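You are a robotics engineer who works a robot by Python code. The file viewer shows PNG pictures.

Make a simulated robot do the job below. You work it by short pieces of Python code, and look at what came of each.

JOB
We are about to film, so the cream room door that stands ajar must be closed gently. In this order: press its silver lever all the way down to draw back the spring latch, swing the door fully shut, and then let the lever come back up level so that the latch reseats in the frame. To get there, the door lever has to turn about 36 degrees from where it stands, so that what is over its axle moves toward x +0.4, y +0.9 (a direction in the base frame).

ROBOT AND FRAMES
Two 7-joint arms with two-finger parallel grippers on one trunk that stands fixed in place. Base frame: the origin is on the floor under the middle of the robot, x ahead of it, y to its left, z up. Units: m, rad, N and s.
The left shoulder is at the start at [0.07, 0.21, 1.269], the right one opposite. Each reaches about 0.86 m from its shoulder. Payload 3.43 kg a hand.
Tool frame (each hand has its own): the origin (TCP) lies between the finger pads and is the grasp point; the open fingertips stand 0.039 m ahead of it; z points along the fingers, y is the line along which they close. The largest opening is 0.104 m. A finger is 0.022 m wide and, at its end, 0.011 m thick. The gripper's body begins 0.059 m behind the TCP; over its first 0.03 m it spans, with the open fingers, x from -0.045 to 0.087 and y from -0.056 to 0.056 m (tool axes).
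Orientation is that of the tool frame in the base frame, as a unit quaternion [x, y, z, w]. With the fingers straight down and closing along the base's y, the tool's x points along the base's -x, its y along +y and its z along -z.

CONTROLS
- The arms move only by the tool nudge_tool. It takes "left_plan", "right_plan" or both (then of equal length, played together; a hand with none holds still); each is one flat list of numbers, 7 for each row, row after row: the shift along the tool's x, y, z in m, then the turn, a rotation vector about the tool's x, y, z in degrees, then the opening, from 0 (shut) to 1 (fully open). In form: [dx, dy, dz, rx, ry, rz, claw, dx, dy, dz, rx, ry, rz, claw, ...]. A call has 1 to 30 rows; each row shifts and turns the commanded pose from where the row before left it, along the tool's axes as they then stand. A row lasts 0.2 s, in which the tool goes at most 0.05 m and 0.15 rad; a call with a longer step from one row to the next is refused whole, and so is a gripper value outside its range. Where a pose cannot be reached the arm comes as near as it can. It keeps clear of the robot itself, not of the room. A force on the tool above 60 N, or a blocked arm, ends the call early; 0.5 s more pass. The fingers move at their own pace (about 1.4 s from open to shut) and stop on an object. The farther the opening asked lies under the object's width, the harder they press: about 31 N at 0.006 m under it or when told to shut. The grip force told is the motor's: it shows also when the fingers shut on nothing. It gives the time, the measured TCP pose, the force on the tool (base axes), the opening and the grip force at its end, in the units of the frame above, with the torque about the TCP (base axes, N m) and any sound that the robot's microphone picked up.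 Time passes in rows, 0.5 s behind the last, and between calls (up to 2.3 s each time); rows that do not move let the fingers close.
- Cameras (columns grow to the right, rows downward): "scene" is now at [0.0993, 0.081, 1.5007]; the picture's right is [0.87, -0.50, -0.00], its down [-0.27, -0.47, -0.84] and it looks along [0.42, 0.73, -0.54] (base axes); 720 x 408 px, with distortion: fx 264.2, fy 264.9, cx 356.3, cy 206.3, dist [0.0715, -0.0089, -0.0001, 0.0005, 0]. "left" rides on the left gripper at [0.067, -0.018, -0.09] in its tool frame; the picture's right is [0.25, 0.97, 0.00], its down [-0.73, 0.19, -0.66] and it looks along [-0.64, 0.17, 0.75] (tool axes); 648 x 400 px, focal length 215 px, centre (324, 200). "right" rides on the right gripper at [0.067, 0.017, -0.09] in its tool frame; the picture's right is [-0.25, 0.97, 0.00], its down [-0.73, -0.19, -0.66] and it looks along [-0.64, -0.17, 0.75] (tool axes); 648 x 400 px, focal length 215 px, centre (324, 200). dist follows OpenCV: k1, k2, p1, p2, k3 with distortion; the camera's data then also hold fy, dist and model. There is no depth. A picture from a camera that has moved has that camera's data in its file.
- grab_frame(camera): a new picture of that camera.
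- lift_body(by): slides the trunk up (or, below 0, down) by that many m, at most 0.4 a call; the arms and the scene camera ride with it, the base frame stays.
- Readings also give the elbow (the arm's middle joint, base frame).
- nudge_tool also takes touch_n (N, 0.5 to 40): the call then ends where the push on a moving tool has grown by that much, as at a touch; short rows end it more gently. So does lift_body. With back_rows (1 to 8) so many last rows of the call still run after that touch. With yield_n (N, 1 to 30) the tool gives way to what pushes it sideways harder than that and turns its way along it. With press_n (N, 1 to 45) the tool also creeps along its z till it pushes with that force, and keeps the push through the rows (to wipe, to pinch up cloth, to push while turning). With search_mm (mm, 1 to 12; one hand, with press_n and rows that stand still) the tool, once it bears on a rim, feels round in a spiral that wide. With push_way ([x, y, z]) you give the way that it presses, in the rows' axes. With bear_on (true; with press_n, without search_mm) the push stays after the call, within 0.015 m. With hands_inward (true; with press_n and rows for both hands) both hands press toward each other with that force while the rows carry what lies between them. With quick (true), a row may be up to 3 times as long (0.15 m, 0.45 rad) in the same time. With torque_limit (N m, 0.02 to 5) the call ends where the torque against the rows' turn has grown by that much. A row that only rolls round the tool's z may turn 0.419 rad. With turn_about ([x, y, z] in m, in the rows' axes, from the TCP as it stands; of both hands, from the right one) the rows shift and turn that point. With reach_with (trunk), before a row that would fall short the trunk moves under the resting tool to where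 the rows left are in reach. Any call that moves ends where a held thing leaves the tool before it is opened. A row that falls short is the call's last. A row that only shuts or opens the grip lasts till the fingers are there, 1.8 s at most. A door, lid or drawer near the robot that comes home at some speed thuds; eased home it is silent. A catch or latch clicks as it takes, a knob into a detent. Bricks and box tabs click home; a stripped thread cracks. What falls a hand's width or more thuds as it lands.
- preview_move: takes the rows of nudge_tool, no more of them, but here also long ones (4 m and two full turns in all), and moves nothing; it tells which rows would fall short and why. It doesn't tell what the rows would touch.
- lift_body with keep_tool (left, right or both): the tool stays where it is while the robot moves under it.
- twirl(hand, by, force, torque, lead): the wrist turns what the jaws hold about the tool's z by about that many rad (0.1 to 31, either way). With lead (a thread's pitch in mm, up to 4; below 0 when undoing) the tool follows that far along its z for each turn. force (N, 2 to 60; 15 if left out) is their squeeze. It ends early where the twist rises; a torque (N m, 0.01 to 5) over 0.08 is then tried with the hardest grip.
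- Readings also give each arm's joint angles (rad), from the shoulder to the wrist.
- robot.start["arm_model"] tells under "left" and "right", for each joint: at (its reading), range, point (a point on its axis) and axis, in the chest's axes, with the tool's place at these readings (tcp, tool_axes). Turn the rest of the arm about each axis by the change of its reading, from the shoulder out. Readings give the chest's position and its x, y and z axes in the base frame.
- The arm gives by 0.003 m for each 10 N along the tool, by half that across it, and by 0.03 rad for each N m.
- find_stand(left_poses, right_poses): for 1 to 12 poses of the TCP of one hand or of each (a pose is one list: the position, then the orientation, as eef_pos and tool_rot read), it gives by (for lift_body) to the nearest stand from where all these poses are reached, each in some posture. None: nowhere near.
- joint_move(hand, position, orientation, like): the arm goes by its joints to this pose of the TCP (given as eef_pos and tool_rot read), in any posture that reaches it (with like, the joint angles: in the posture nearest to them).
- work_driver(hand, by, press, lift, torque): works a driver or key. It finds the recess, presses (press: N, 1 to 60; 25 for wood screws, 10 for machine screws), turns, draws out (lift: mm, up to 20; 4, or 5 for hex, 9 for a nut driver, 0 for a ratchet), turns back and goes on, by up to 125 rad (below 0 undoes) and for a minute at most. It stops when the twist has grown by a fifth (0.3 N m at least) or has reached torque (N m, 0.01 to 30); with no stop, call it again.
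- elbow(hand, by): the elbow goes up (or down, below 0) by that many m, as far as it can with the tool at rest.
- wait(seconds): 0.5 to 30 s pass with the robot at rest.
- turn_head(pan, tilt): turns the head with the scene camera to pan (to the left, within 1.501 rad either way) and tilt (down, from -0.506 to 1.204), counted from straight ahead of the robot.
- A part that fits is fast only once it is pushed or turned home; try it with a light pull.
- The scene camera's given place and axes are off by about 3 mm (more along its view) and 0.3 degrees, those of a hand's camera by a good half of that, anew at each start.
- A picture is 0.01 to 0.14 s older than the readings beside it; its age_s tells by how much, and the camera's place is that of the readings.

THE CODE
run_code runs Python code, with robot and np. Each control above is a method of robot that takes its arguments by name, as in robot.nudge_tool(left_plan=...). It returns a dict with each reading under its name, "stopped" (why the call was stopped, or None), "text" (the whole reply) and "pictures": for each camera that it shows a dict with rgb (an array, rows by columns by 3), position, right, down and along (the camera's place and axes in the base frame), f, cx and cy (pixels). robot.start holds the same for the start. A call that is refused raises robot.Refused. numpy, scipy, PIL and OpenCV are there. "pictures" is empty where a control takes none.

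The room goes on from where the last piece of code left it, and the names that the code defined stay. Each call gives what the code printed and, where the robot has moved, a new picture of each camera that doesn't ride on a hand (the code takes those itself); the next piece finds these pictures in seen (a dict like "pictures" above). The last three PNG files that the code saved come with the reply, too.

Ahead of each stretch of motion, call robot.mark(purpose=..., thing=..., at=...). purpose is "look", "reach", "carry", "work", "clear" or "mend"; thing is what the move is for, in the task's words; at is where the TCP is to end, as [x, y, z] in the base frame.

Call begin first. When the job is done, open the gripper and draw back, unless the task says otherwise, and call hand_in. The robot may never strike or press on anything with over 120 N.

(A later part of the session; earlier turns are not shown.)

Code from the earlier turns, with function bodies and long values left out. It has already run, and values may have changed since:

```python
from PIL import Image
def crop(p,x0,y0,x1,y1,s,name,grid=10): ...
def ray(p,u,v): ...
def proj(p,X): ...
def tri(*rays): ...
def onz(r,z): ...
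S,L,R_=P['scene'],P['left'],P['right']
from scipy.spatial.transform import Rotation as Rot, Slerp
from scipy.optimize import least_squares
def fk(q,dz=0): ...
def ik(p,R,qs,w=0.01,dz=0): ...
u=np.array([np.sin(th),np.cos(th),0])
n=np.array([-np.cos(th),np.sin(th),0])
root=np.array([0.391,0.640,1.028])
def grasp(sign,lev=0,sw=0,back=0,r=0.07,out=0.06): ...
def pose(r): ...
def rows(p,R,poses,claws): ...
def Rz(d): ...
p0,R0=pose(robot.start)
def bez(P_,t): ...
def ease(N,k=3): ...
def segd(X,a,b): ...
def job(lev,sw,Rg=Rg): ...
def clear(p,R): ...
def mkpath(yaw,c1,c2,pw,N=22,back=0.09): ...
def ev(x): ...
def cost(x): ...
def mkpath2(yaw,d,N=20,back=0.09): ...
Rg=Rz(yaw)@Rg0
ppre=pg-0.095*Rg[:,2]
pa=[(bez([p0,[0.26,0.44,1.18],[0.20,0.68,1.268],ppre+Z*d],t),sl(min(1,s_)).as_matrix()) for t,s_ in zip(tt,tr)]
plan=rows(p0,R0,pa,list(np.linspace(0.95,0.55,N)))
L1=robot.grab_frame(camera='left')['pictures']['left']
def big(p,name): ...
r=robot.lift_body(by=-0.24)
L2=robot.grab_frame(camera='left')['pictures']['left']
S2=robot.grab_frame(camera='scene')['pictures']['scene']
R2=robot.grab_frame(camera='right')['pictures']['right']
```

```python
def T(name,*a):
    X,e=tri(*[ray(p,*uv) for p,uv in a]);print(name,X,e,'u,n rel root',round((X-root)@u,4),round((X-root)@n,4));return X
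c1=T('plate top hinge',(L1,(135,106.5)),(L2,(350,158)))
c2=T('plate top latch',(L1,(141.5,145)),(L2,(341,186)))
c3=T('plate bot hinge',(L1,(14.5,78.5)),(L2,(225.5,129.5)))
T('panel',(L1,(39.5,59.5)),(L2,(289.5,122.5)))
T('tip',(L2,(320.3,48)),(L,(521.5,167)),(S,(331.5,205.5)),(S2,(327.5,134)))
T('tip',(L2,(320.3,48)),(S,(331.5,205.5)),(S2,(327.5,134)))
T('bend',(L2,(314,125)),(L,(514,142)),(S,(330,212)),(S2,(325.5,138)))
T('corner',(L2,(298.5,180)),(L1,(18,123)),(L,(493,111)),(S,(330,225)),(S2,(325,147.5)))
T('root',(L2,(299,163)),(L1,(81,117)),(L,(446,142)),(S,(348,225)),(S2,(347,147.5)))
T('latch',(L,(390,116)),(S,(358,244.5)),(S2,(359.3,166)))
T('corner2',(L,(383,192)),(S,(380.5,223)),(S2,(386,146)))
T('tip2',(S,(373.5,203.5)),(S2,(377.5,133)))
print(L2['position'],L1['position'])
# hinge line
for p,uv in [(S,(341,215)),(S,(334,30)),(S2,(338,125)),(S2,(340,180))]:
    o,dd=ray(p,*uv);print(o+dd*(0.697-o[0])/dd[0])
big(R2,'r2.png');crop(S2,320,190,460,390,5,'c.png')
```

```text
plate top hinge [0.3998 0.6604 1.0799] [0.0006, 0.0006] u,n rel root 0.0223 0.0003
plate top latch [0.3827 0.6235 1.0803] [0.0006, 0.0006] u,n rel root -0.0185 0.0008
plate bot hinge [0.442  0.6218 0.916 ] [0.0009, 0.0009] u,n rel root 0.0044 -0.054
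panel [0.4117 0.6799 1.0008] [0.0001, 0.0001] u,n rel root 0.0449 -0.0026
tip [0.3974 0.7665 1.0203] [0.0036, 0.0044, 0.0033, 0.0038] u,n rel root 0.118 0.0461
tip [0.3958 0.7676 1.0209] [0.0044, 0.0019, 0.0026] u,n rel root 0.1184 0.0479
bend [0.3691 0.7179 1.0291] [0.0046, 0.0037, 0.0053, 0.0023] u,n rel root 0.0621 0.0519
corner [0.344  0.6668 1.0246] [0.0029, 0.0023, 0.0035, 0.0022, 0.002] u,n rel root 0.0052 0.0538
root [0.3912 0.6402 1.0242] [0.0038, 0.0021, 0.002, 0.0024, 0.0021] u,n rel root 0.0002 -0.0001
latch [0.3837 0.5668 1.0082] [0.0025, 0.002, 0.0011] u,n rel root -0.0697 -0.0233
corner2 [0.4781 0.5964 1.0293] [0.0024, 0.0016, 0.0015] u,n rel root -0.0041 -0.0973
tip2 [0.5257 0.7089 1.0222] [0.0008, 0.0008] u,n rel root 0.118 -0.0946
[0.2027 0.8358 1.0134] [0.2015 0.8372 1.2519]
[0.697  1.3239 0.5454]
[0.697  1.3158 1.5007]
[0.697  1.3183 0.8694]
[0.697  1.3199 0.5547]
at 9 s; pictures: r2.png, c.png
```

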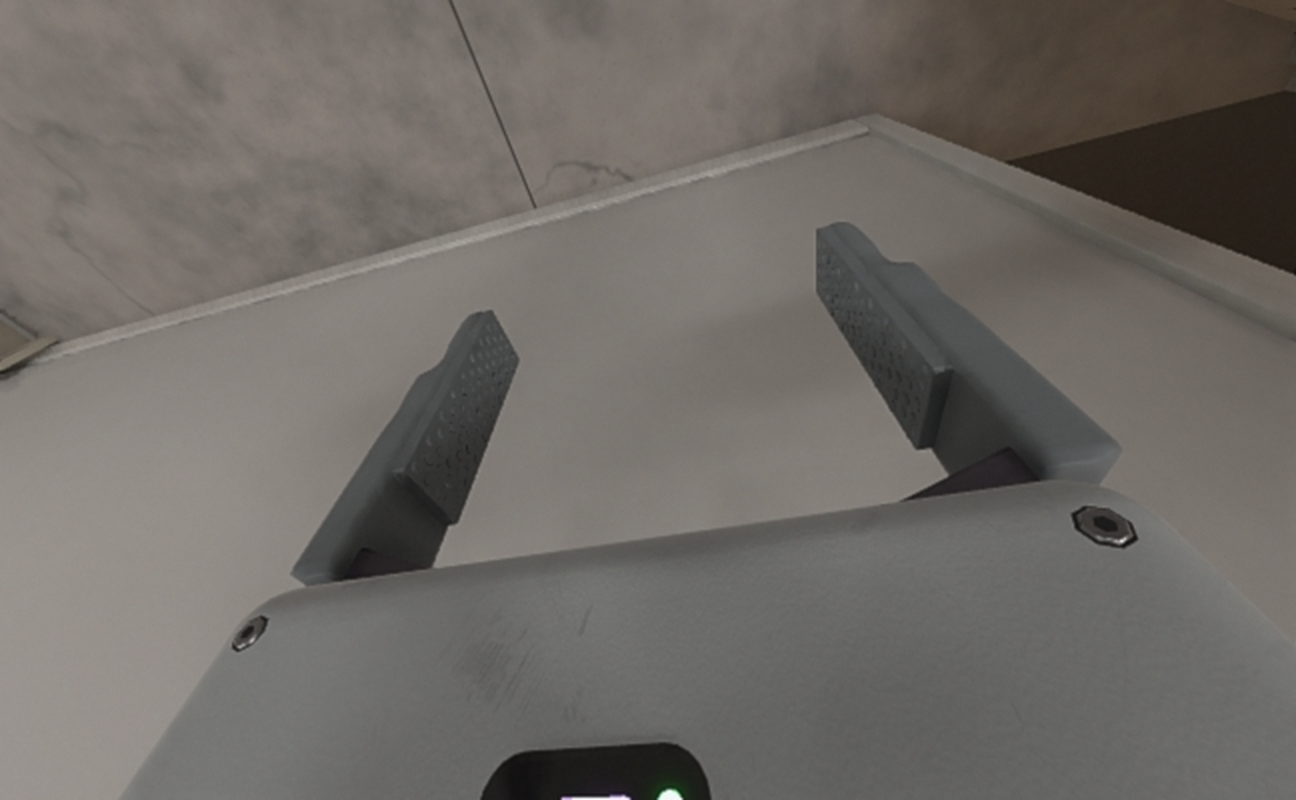

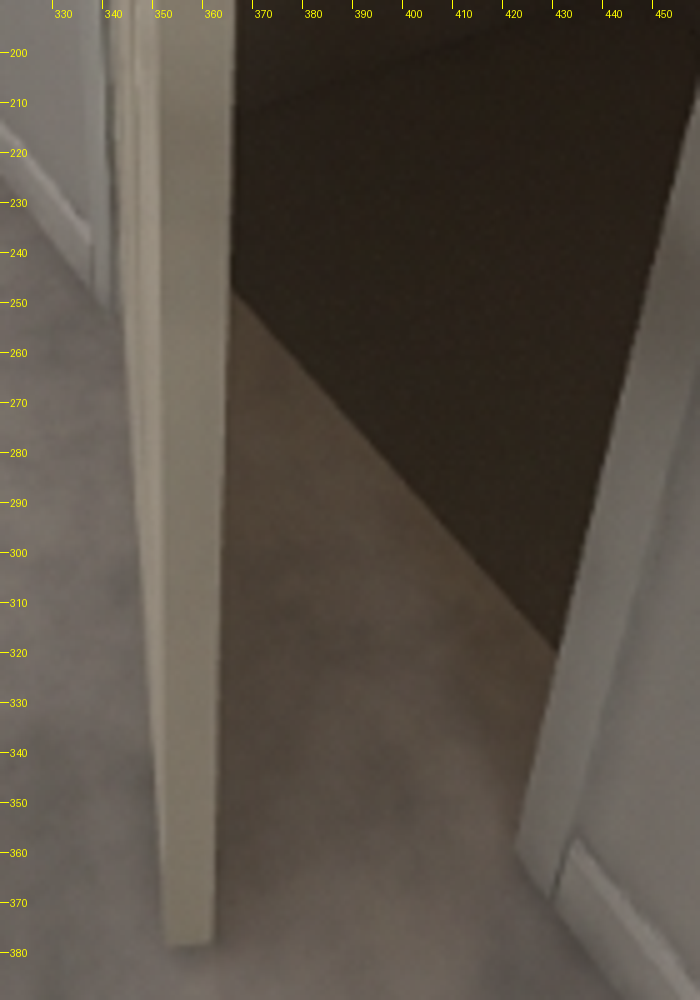

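```python
def onpl(r,p,nn):
    o,dd=r;return o+dd*((p-o)@nn)/(dd@nn)
for uv,off in [((320.3,48),.046),((318,85),.05),((314,122),.053),((306,152),.053),((299.5,176),.053)]:
    X=onpl(ray(L2,*uv),root+n*off,n);print(X,(X-root)@u, 'px size',np.linalg.norm((X-L2['position'])@L2['along'])/215.4)
pm,Rm=pose(r)
for uv in [(278.5,133),(377,158)]:
    X=onpl(ray(L2,*uv),pm+Rm[:,0]*0.011,Rm[:,0]);print('tip',Rm.T@(X-pm))
for uv in [(240.5,117.5),(408,158)]:
    X=onpl(ray(L,*uv),p0+R0[:,0]*0.011,R0[:,0]);print('tip open',R0.T@(X-p0))
for uv in [(295.5,125),(299,151)]:
    X=onpl(ray(S2,*uv),pm,Rm[:,0]);print('tip scene',Rm.T@(X-pm))
print('frame',onz(ray(S2,422.5,359),0),onz(ray(S2,430,370.5),0),onz(ray(S2,341,252),0),onz(ray(S2,338,247),0))
```

```text
[0.3969 0.7653 1.0169] 0.1167108850431565 px size 0.0007836686196342145
[0.3829 0.744  1.0211] 0.0915648426122065 px size 0.0008286869780477918
[0.3684 0.7189 1.0244] 0.06270506846772039 px size 0.0008854833476650497
[0.3567 0.693  1.0232] 0.03426013815090411 px size 0.0009496705851557833
[0.3461 0.6693 1.0221] 0.008329529562007528 px size 0.00100810732724769
tip [ 0.011  -0.0277  0.0252]
tip [0.011  0.0306 0.0233]
tip open [ 0.011  -0.0537  0.0317]
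tip open [0.011  0.0511 0.0331]
tip scene [0.     0.0375 0.0278]
tip scene [ 0.     -0.0305  0.0279]
frame [0.69   0.5069 0.    ] [0.6857 0.4546 0.    ] [0.685  1.3217 0.    ] [0.6898 1.378  0.    ]
at 9 s; pictures: none, as the robot has not moved
```

```python
ax=root+u*0.002; ax[2]=1.0225
pG=root+u*0.088+n*0.056; pG[2]=1.0222
RG_=Rot.from_rotvec(n*np.radians(7)).as_matrix()@Rg
pm,Rm=pose(r)
sl=Slerp([0,1],Rot.from_matrix([Rm,RG_]))
mid=pG-RG_[:,2]*0.05
pa=[(bez([pm,mid,pG],t),sl(min(1,t*1.3)).as_matrix()) for t in ease(7,2)]
robot.mark(purpose="reach",thing="silver door lever",at=[float(x) for x in pG])
r=robot.nudge_tool(left_plan=rows(pm,Rm,pa+[pa[-1]],list(np.linspace(0.53,0.38,7))+[0.0]));print(r['text']);print(pG,Rot.from_matrix(RG_).as_quat())
L3=robot.grab_frame(camera='left')['pictures']['left'];S3=robot.grab_frame(camera='scene')['pictures']['scene']
big(L3,'l.png');crop(S3,260,100,400,190,8,'c.png')
```

```text
time_s: 11.8
left_eef_pos: [0.376, 0.7424, 1.0208]
left_tool_rot: [0.537, 0.475, 0.391, 0.577]
left_force: [-1.2, -1.7, 0.0]
left_ft_torque: [-0.33, 0.17, -0.05]
left_gripper_width: 0.0161
left_grip_force: 30.9
left_joint angles: [1.752, 1.862, -1.51, 1.058, -0.499, 1.011, -0.229]
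left_elbow: [-0.0019, 0.5569, 1.0176]
right_eef_pos: [0.4924, 0.0395, 1.0222]
right_tool_rot: [-0.001, 1.0, -0.001, 0.0]
right_force: [-0.7, -0.4, -0.4]
right_ft_torque: [0.0, -0.02, 0.0]
right_gripper_width: 0.1039
right_grip_force: 0.1
right_joint angles: [2.339, -0.099, -1.92, 1.243, -1.461, 0.853, 2.82]
right_elbow: [0.3281, -0.1476, 1.2648]
left joints allow a turn about the tool's z of: [4.189, -4.014]
trunk travel left (down, up): [-0.524, 0.416]
chest position: [0.003, 0.0037, 1.0291]
chest axes: [[1.0, -0.0001, -0.0027], [0.0001, 1.0, -0.0034], [0.0027, 0.0034, 1.0]]
head pan, tilt: [1.051, 0.571]
[0.376  0.7432 1.0222] [0.5367 0.4717 0.3954 0.5771]
at 12 s; pictures: scene, l.png, c.png
```

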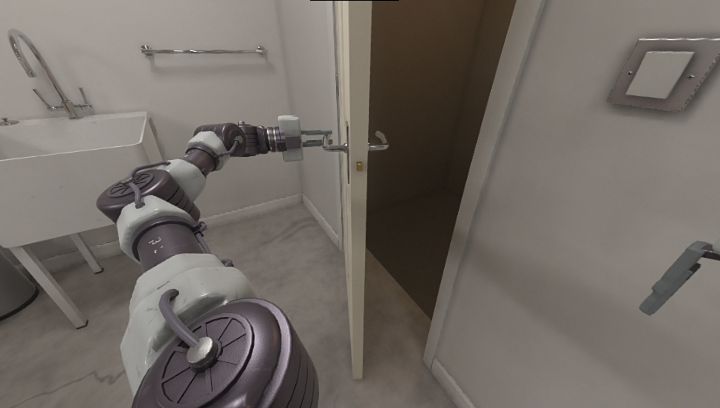

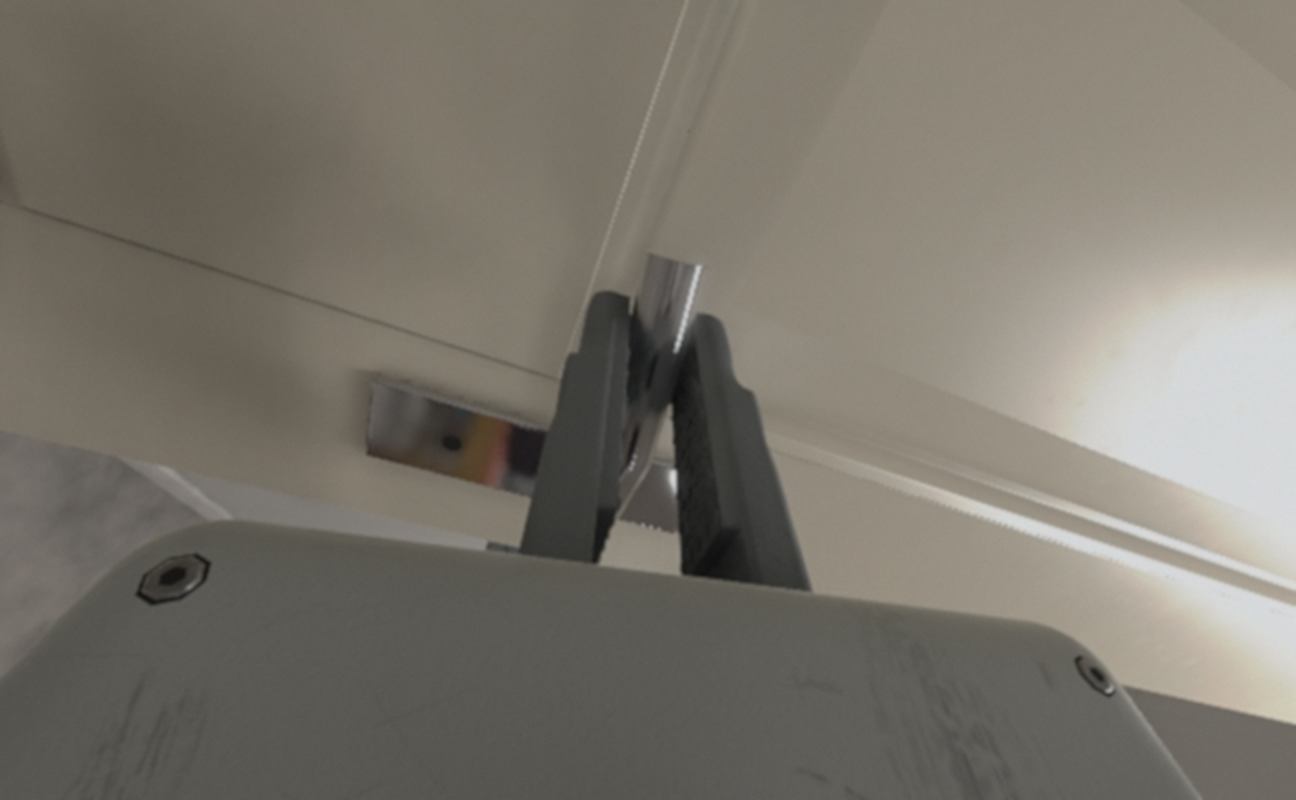

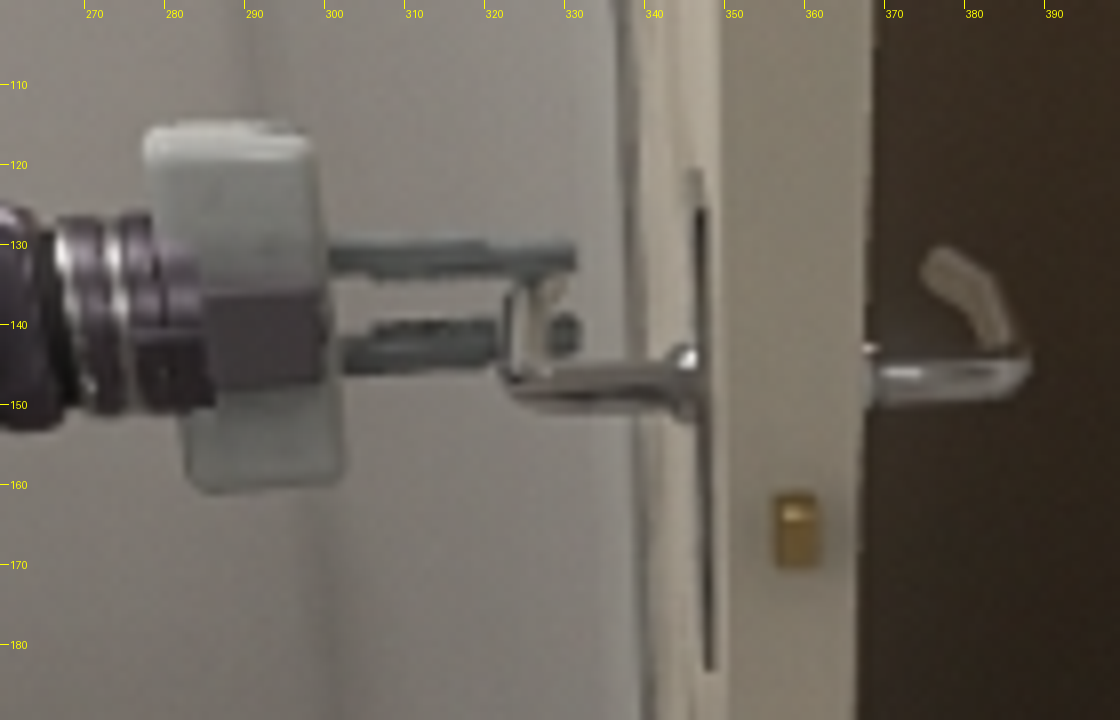

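```python
H=np.array([0.695,1.316,0])
def job(lev,sw=0,roll=0):
    Q=Rot.from_rotvec(n*np.radians(lev)).as_matrix()
    p=ax+Q@(pG-ax);R=Rot.from_rotvec(n*np.radians(lev+roll)).as_matrix()@RG_
    W=Rz(sw);return H+W@(p-H),W@R
def state(r):
    p,R=pose(r);print('pos',p,'F',r['left_force'],'T',r['left_ft_torque'],'w',r['left_gripper_width'],'q',r['left_joint angles'],'stopped',r['stopped'])
    print([l for l in r['text'].split('\n') if not l.startswith(('left_','right_','chest','head','trunk'))])
def look(box=(260,100,400,190)):
    global Lx,Sx
    Lx=robot.grab_frame(camera='left')['pictures']['left'];Sx=robot.grab_frame(camera='scene')['pictures']['scene']
    big(Lx,'l.png');crop(Sx,*box,8,'c.png')
pa=[job(33*t,0,2*t) for t in ease(10,2)]
robot.mark(purpose="work",thing="silver door lever",at=[float(x) for x in job(36)[0]])
r=robot.nudge_tool(left_plan=rows(*job(0),pa,0.0));state(r);print(pa[-1][0],Rot.from_matrix(pose(r)[1]@pa[-1][1].T).as_rotvec(degrees=True))
look()
```

```text
pos [0.368  0.7312 0.9752] F [1.0, 1.5, -0.4] T [0.29, -0.21, 0.16] w 0.0161 q [1.85, 1.864, -1.6, 1.044, -0.71, 1.004, 0.147] stopped None
['time_s: 14.7', "left joints allow a turn about the tool's z of: [4.712, -3.491]"]
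[0.3702 0.7304 0.9754] [ 0.7805 -0.248   0.0509]
at 15 s; pictures: scene, l.png, c.png
```

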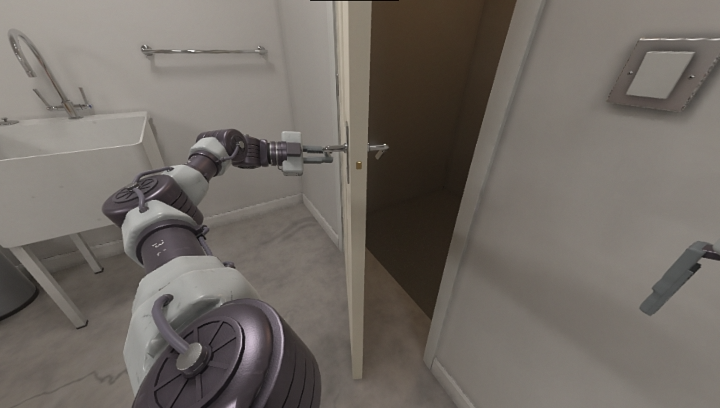

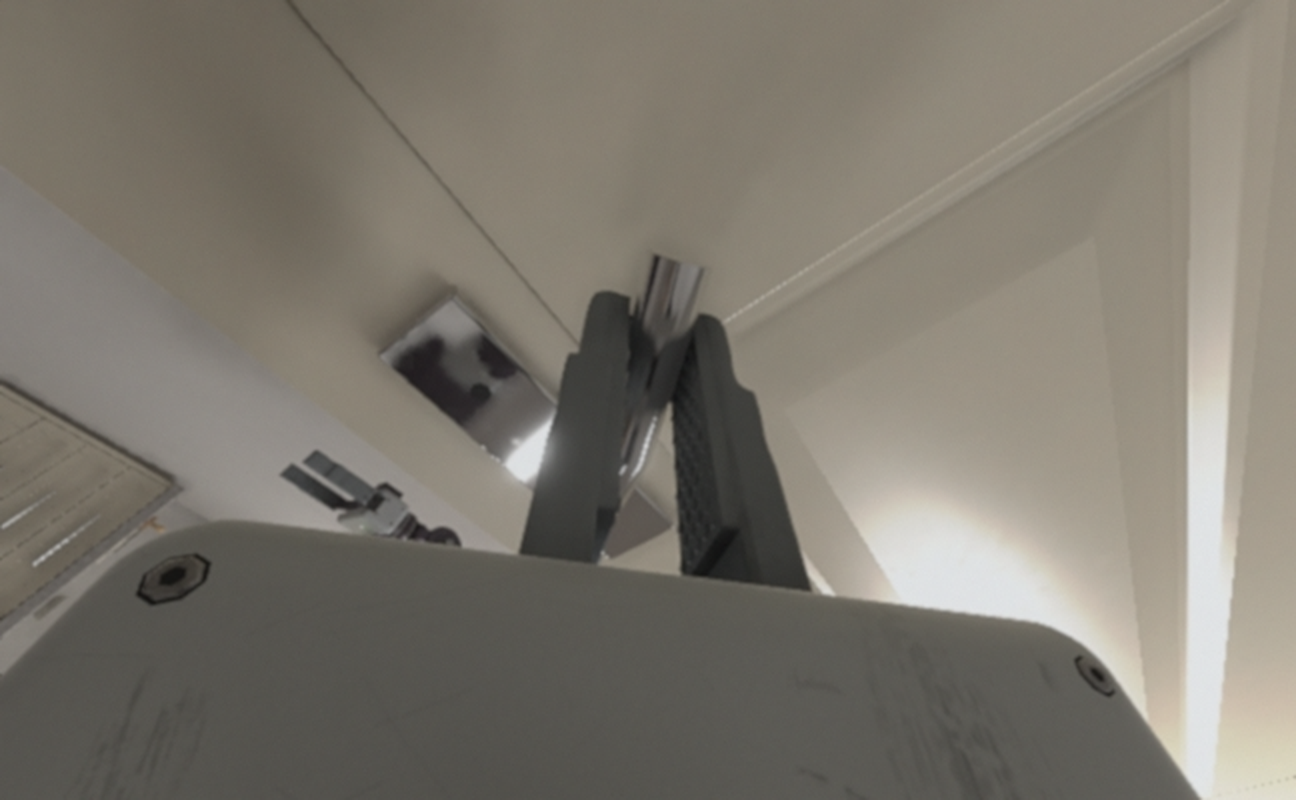

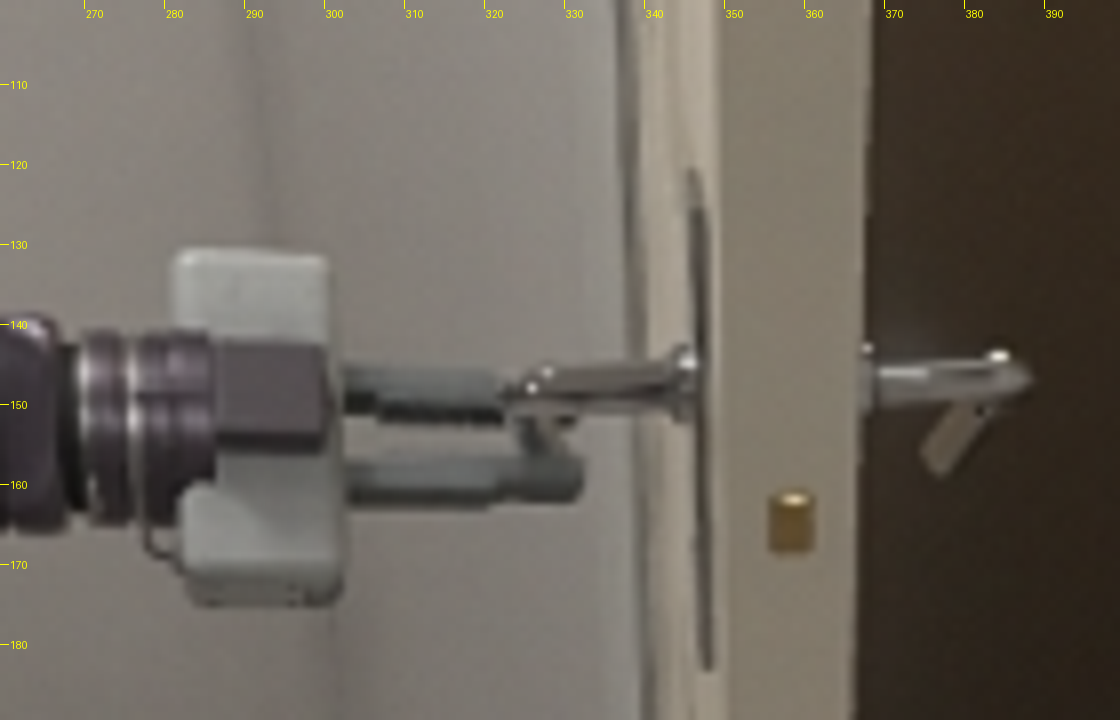

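```python
pa=[job(33+k,0,max(1,2-0.25*k)) for k in range(1,10)]
r=robot.nudge_tool(left_plan=rows(*job(33,0,2),pa,0.0),touch_n=6);state(r)
def est(r):
    p,R=pose(r)
    s=least_squares(lambda x:np.r_[(job(*x)[0]-p)*30,Rot.from_matrix(job(*x)[1]@R.T).as_rotvec()],[30,5,0]);x=s.x
    W=Rz(x[1]);nn=W@n;a=H+W@(ax-H);F=np.array(r['left_force']);Tq=np.array(r['left_ft_torque'])
    print('lev,sw,roll',x,'res',p-job(*x)[0],'axle torque',round(nn@(Tq+np.cross(p-a,F)),3),'F n,u,z',round(F@nn,1),round(F@(W@u),1),F[2]);return x
x=est(r);look()
```

```text
pos [0.369  0.7258 0.971 ] F [1.5, 2.6, -1.0] T [0.34, -0.17, 0.0] w 0.0161 q [1.869, 1.869, -1.611, 1.061, -0.731, 0.99, 0.19] stopped stopped in row 6 (left hand): the force on the tool changed by as much as was asked; the commanded pose now lies on the row's line, as far along as the tool got
['time_s: 16.4', "left joints allow a turn about the tool's z of: [4.887, -3.316]", "stopped in row 6 (left hand): the force on the tool changed by as much as was asked; the commanded pose now lies on the row's line, as far along as the tool got"]
lev,sw,roll [37.2194  0.0725  0.3896] res [-0.0005 -0.0009  0.0008] axle torque -0.466 F n,u,z -0.3 3.0 -1.0
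at 16 s; pictures: scene, l.png, c.png
```

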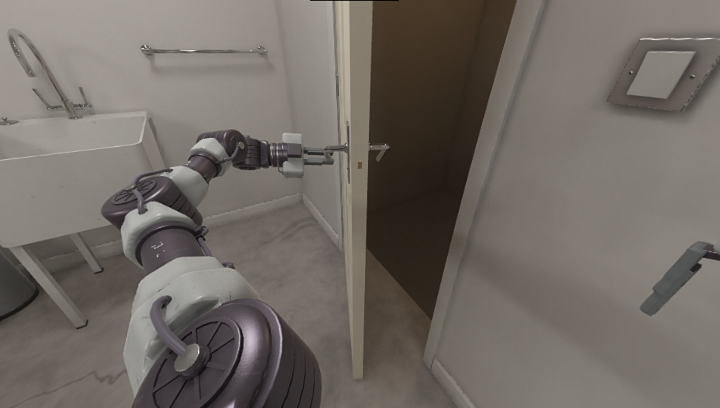

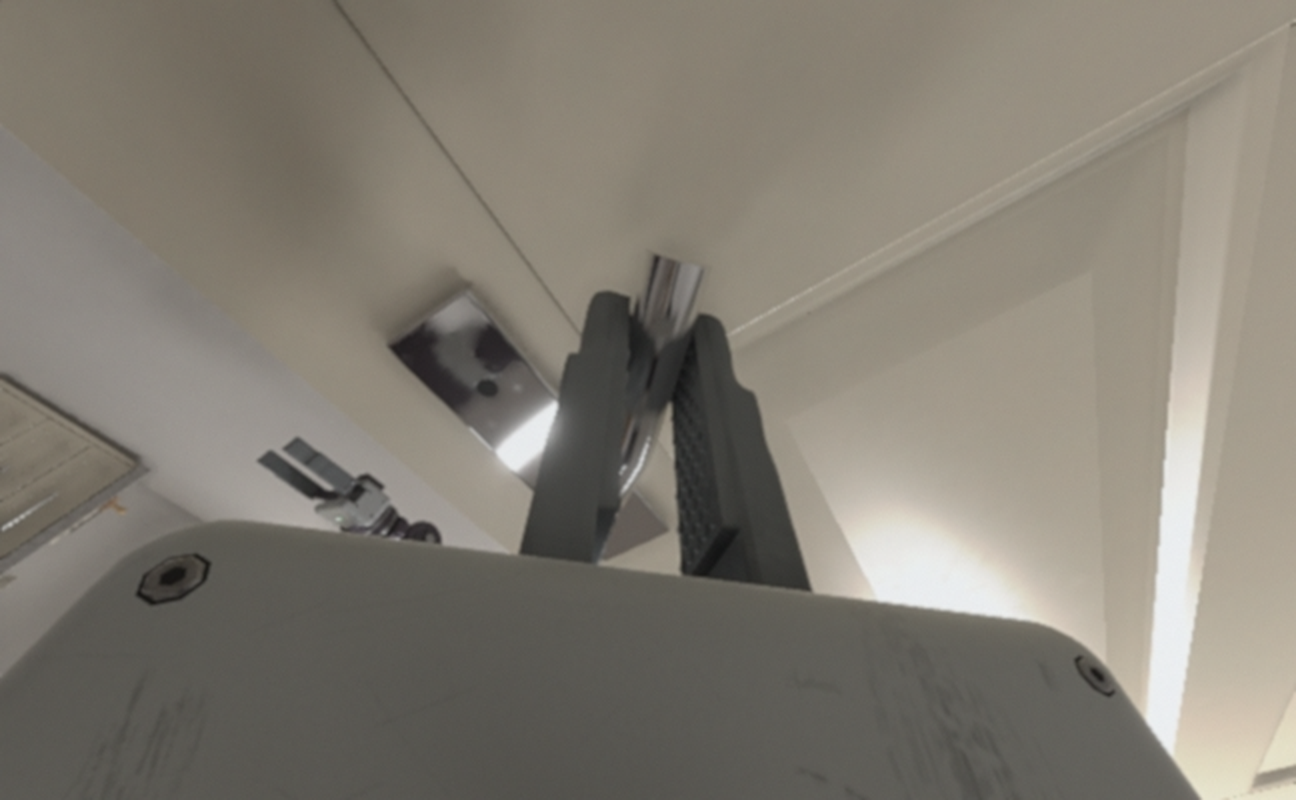

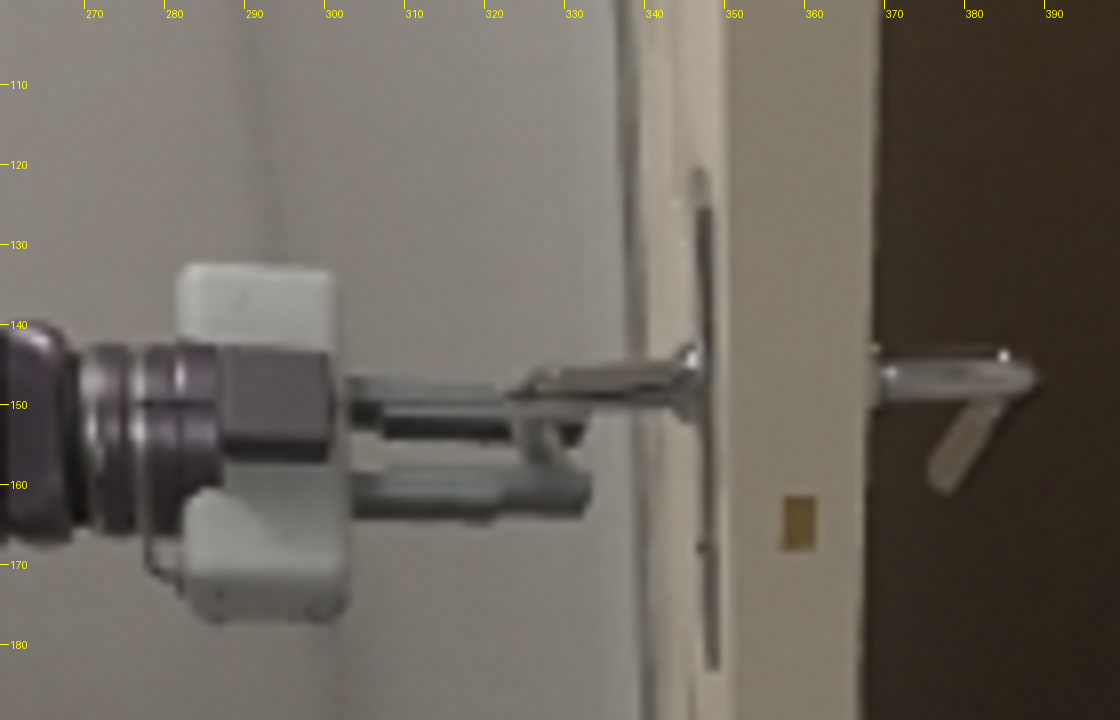

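```python
cur=job(37.3,0.07,1)
pa=[job(37.3+0.7*min(1,t*4),0.07+9*t,1) for t in ease(12,3)]
print(robot.preview_move(left_plan=rows(*cur,pa+[job(38,s,1) for s in (12,15,18,21,24,25.5)]+[job(20,25,1),job(0,25,1)],0.0))['text'])
robot.mark(purpose="work",thing="cream room door",at=[float(x) for x in job(38,24.2)[0]])
r=robot.nudge_tool(left_plan=rows(*cur,pa,0.0));state(r);cur=pa[-1]
x=est(r);look((300,100,450,200))
```

```text
every row is in reach
pos [0.4637 0.6828 0.9705] F [-1.9, -1.2, 0.0] T [0.55, -0.14, 0.23] w 0.0162 q [2.192, 1.871, -1.923, 1.405, -0.476, 0.503, 0.471] stopped None
['time_s: 19.1', "left joints allow a turn about the tool's z of: [3.84, -2.793]"]
lev,sw,roll [37.4356  8.9191  1.11  ] res [-0.0002 -0.0006  0.0005] axle torque -0.481 F n,u,z 1.5 -1.7 0.0
at 19 s; pictures: scene, l.png, c.png
```

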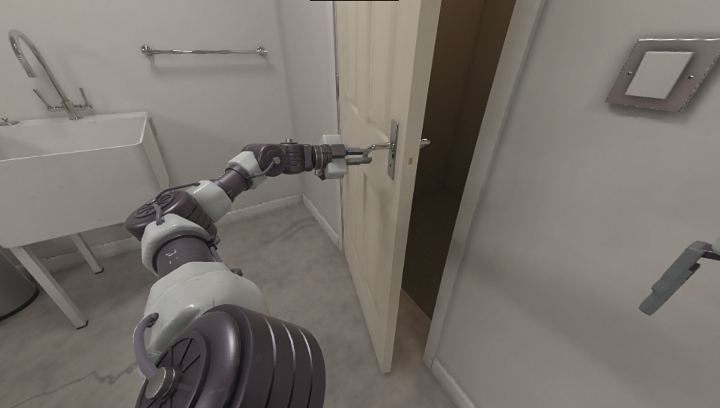

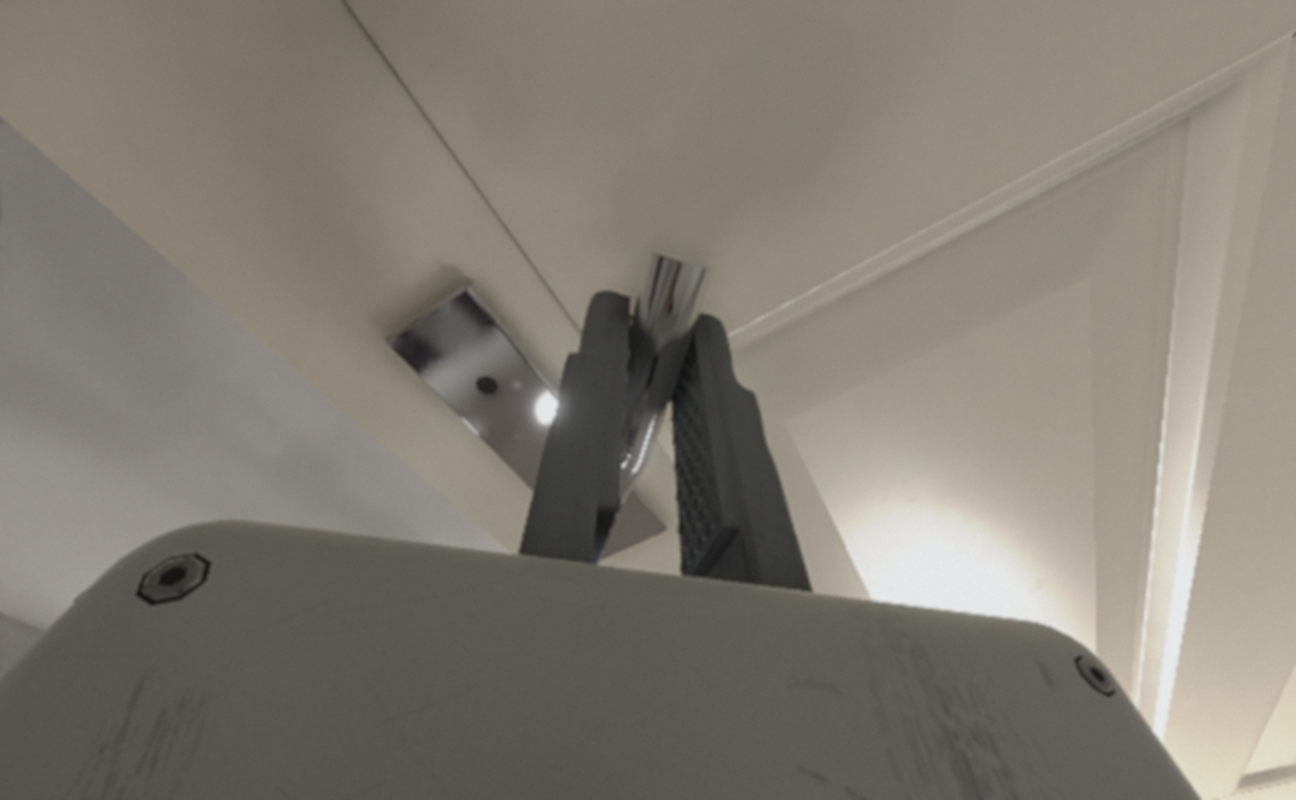

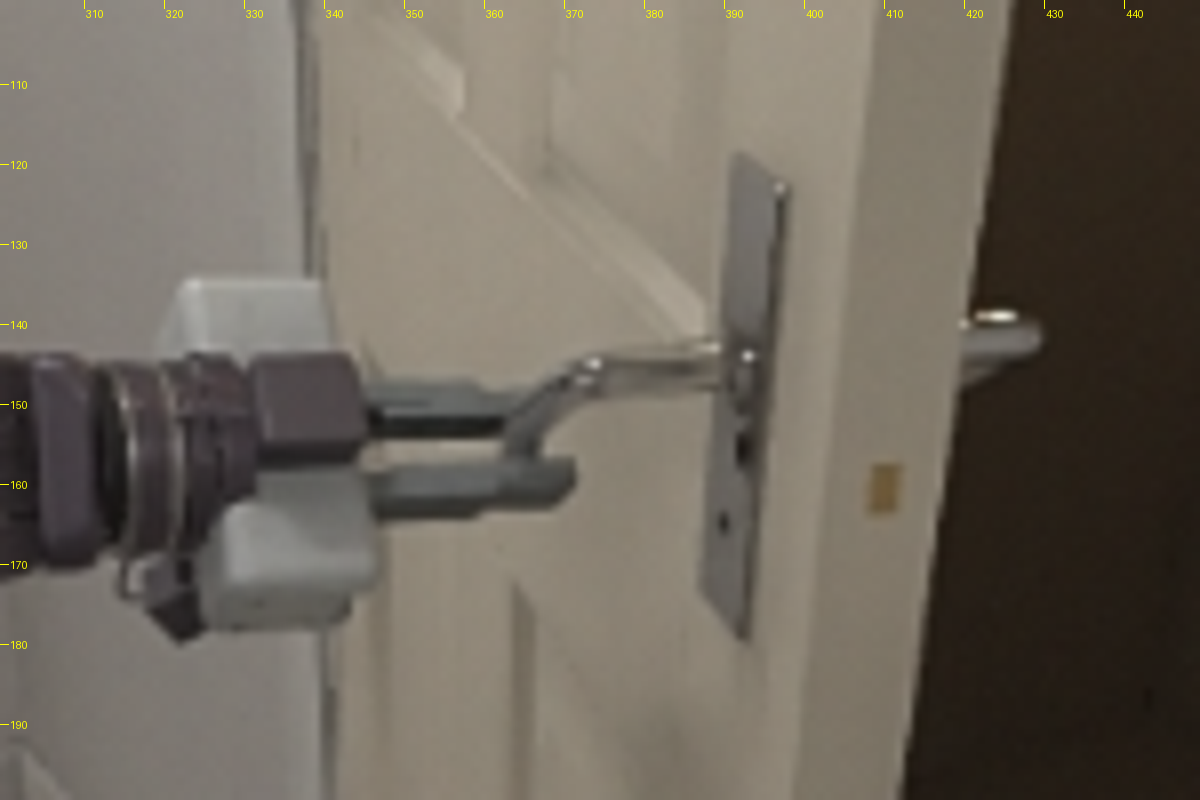

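```python
tip2=np.array([0.5257,0.7089,1.0222])
for a in (0,30,33,36,38): print(a,proj(S3,ax+Rot.from_rotvec(n*np.radians(a)).apply(tip2-ax)))
pa=[job(38+0.7*min(1,t*4),9.07+(22.0-9.07)*t,1-0.5*min(1,t*4)) for t in ease(18,4)]
r=robot.nudge_tool(left_plan=rows(*cur,pa,0.0));state(r);cur=pa[-1]
x=est(r);look((370,90,520,200))
```

```text
0 [377.0277 132.8649]
30 [377.0133 154.1677]
33 [377.1111 156.245 ]
36 [377.2262 158.3002]
38 [377.3126 159.6564]
pos [0.6124 0.6452 0.9692] F [-0.2, -6.3, 1.3] T [0.54, -0.09, 0.11] w 0.0162 q [1.997, 1.504, -2.14, 1.4, 0.016, 0.031, 0.833] stopped None
['time_s: 23.1', "left joints allow a turn about the tool's z of: [3.84, -2.094]"]
lev,sw,roll [38.8559 21.9553 -0.2873] res [-0.0001 -0.0011  0.0009] axle torque -0.293 F n,u,z -0.0 -6.3 1.3
at 23 s; pictures: scene, l.png, c.png
```

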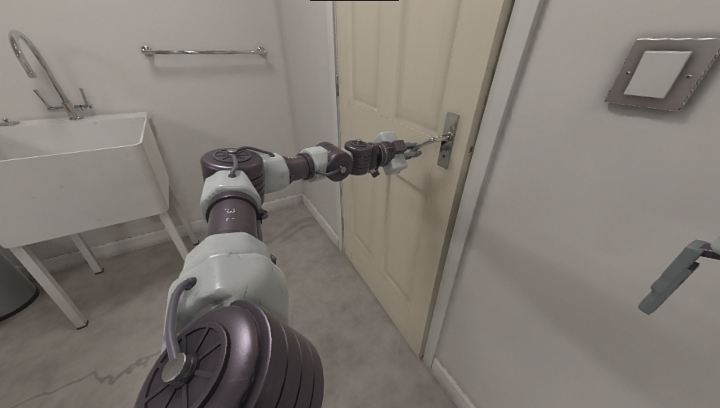

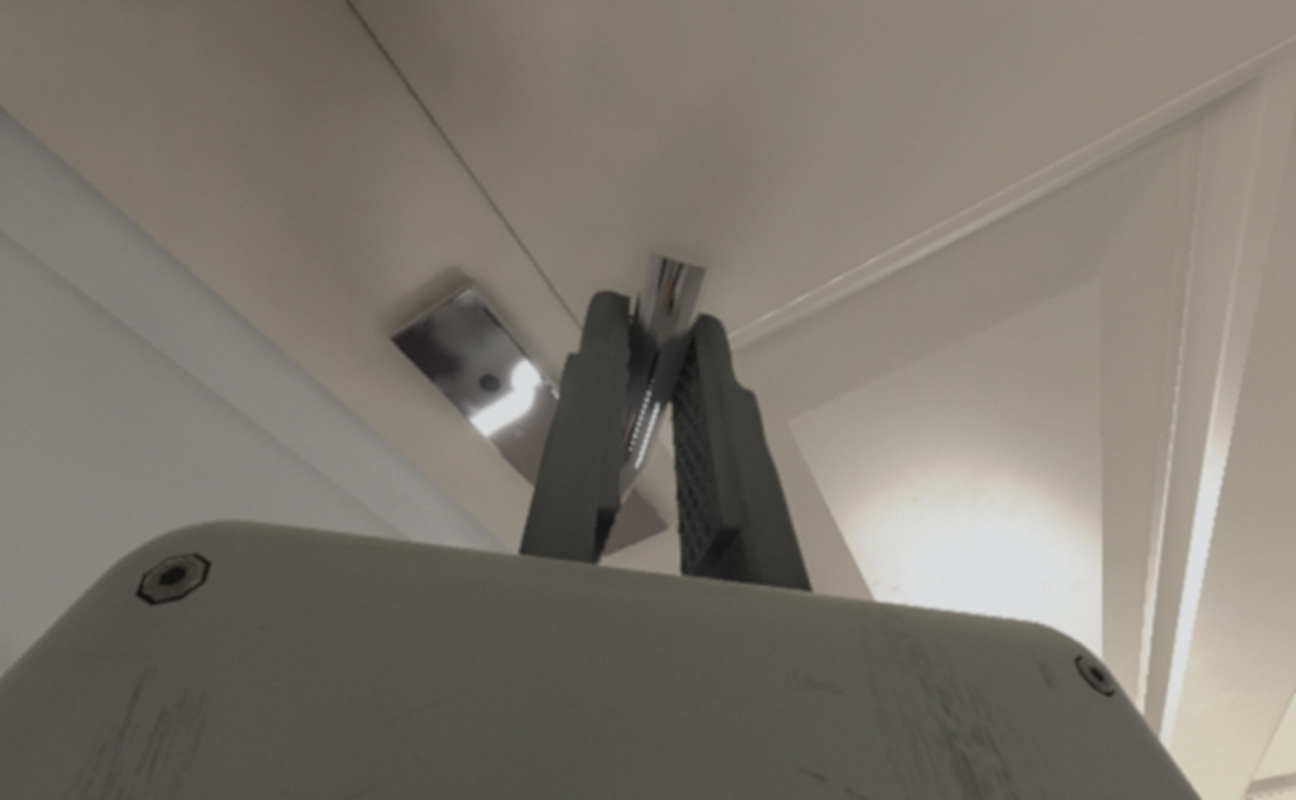

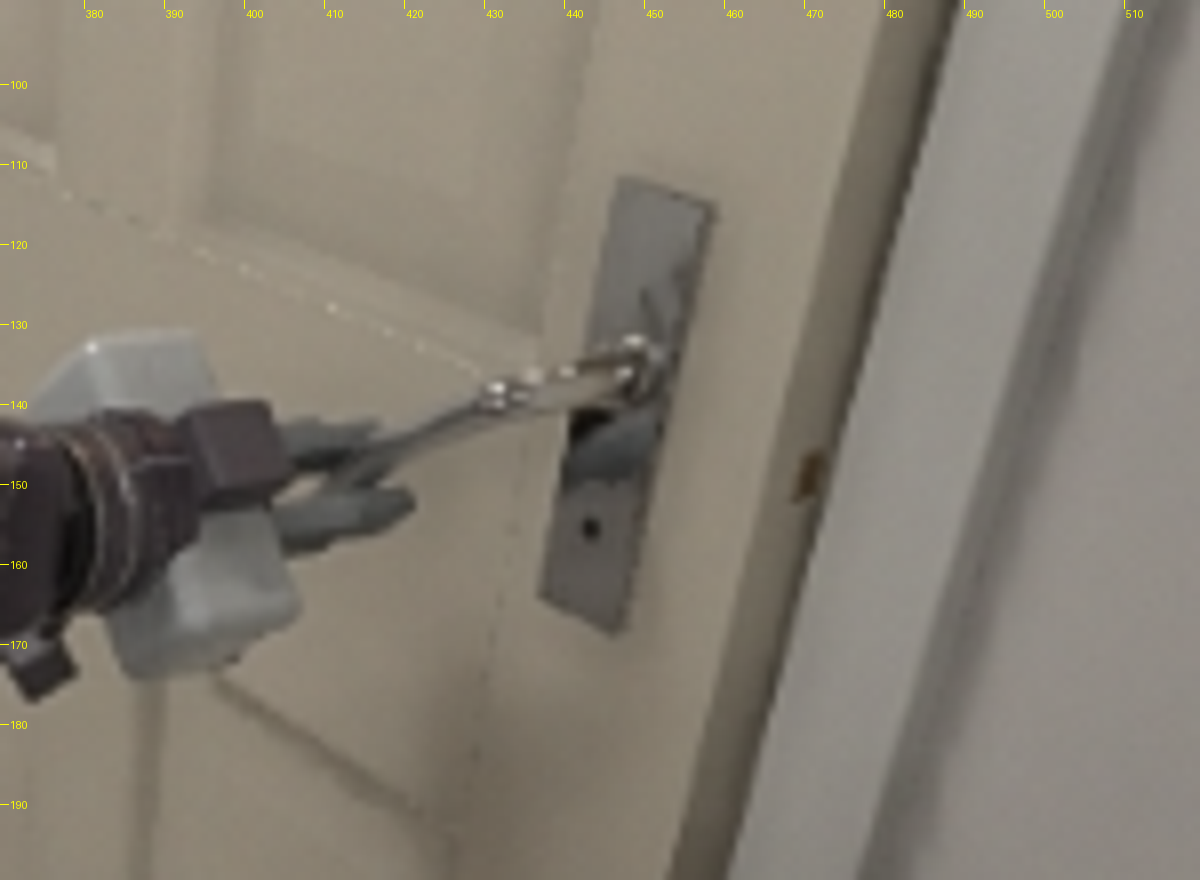

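```python
def jb(lev,sw,roll,dy=0):
    p,R=job(lev,sw,roll);return p+np.array([0,dy,0]),R
pa=[jb(38.7+1.8*t,22+0.5*t,0.5-0.5*t,-0.0006*t) for t in (1/3,2/3,1)]
r=robot.nudge_tool(left_plan=rows(*cur,pa,0.0));state(r);cur=pa[-1]
x=est(r);look((370,90,520,200))
```

```text
pos [0.6176 0.6425 0.9675] F [0.2, -3.0, -0.6] T [0.42, -0.13, -0.04] w 0.0162 q [1.984, 1.491, -2.138, 1.398, 0.024, 0.016, 0.867] stopped None
['time_s: 23.9', "left joints allow a turn about the tool's z of: [3.84, -2.094]"]
lev,sw,roll [40.6446 22.4075 -0.6177] res [-0.0002 -0.0014  0.0012] axle torque -0.221 F n,u,z -0.3 -3.0 -0.6
at 24 s; pictures: scene, l.png, c.png
```

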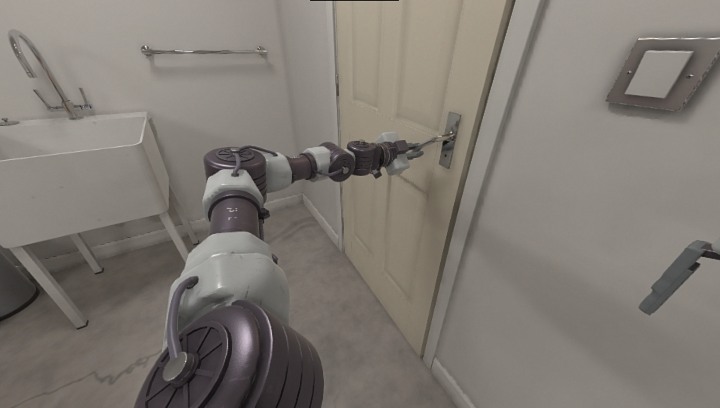

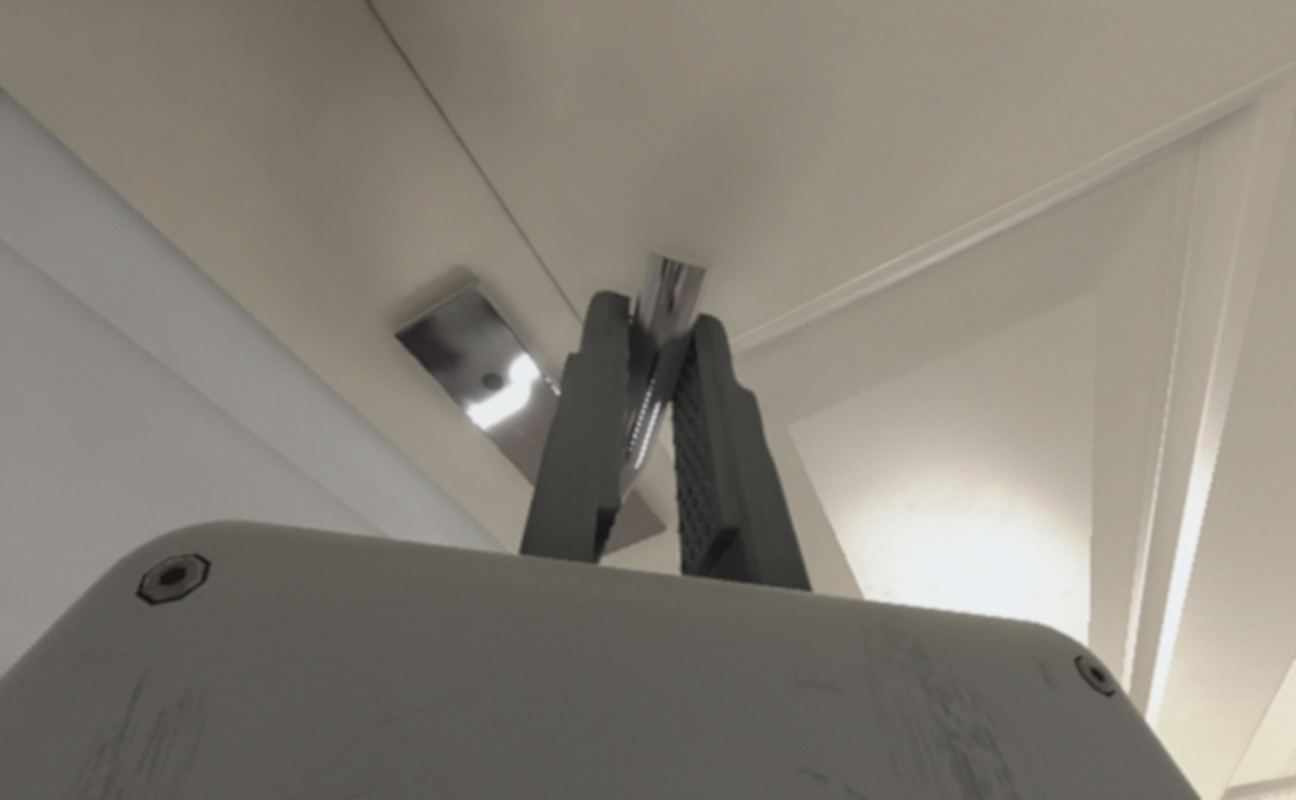

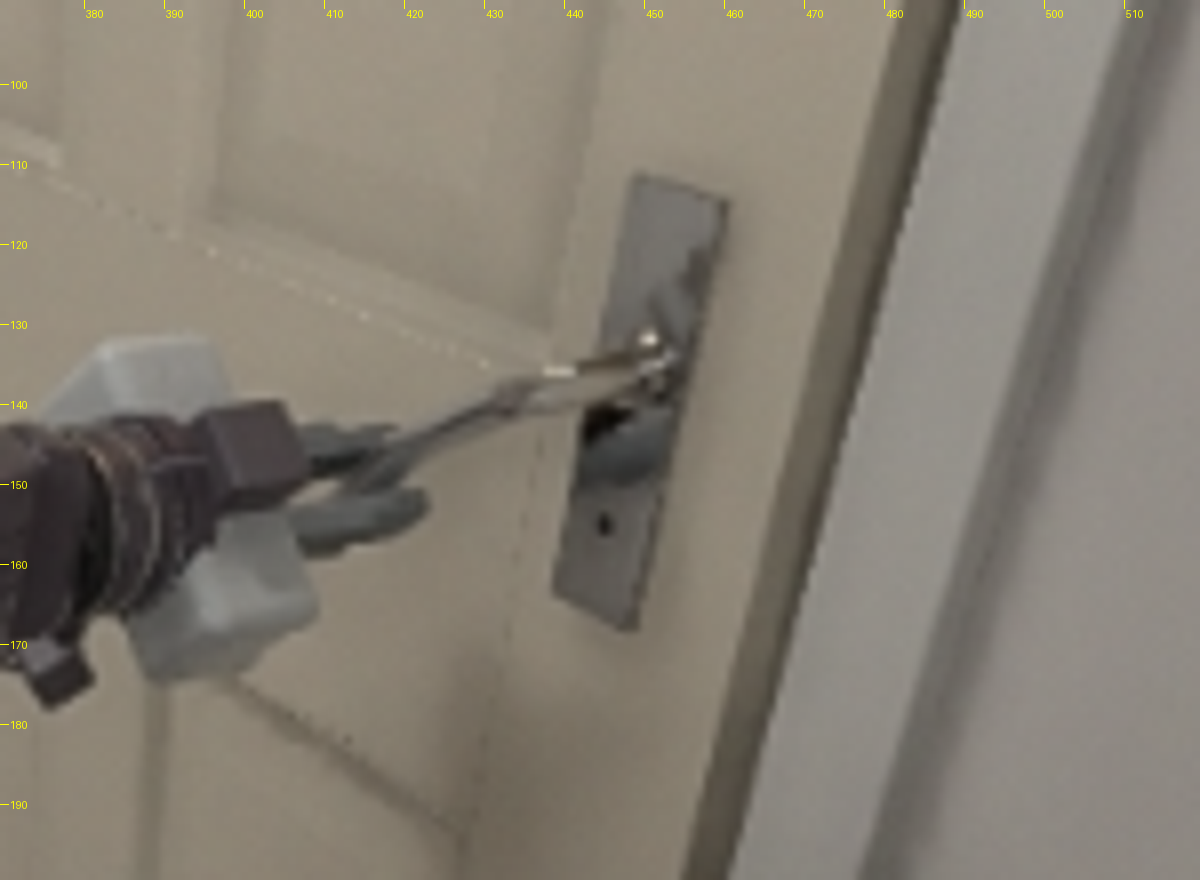

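```python
robot.mark(purpose="work",thing="silver door lever",at=[float(x) for x in jb(45,22.5,0)[0]])
pa=[jb(40.5+k,22.5,0,-0.0008) for k in range(1,11)]
r=robot.nudge_tool(left_plan=rows(*cur,pa,0.0),touch_n=10);state(r)
x=est(r);look((370,90,520,200))
```

```text
pos [0.6171 0.6406 0.9643] F [0.1, -0.4, 2.4] T [0.56, -0.07, 0.06] w 0.0167 q [1.962, 1.492, -2.124, 1.405, 0.035, 0.009, 0.925] stopped stopped in row 7 (left hand): the force on the tool changed by as much as was asked; the commanded pose now lies on the row's line, as far along as the tool got
['time_s: 25.8', "left joints allow a turn about the tool's z of: [4.014, -2.094]", "stopped in row 7 (left hand): the force on the tool changed by as much as was asked; the commanded pose now lies on the row's line, as far along as the tool got"]
lev,sw,roll [43.1446 22.3678  0.0973] res [-0.0001 -0.0009  0.0008] axle torque -0.687 F n,u,z -0.1 -0.4 2.4
at 26 s; pictures: scene, l.png, c.png
```

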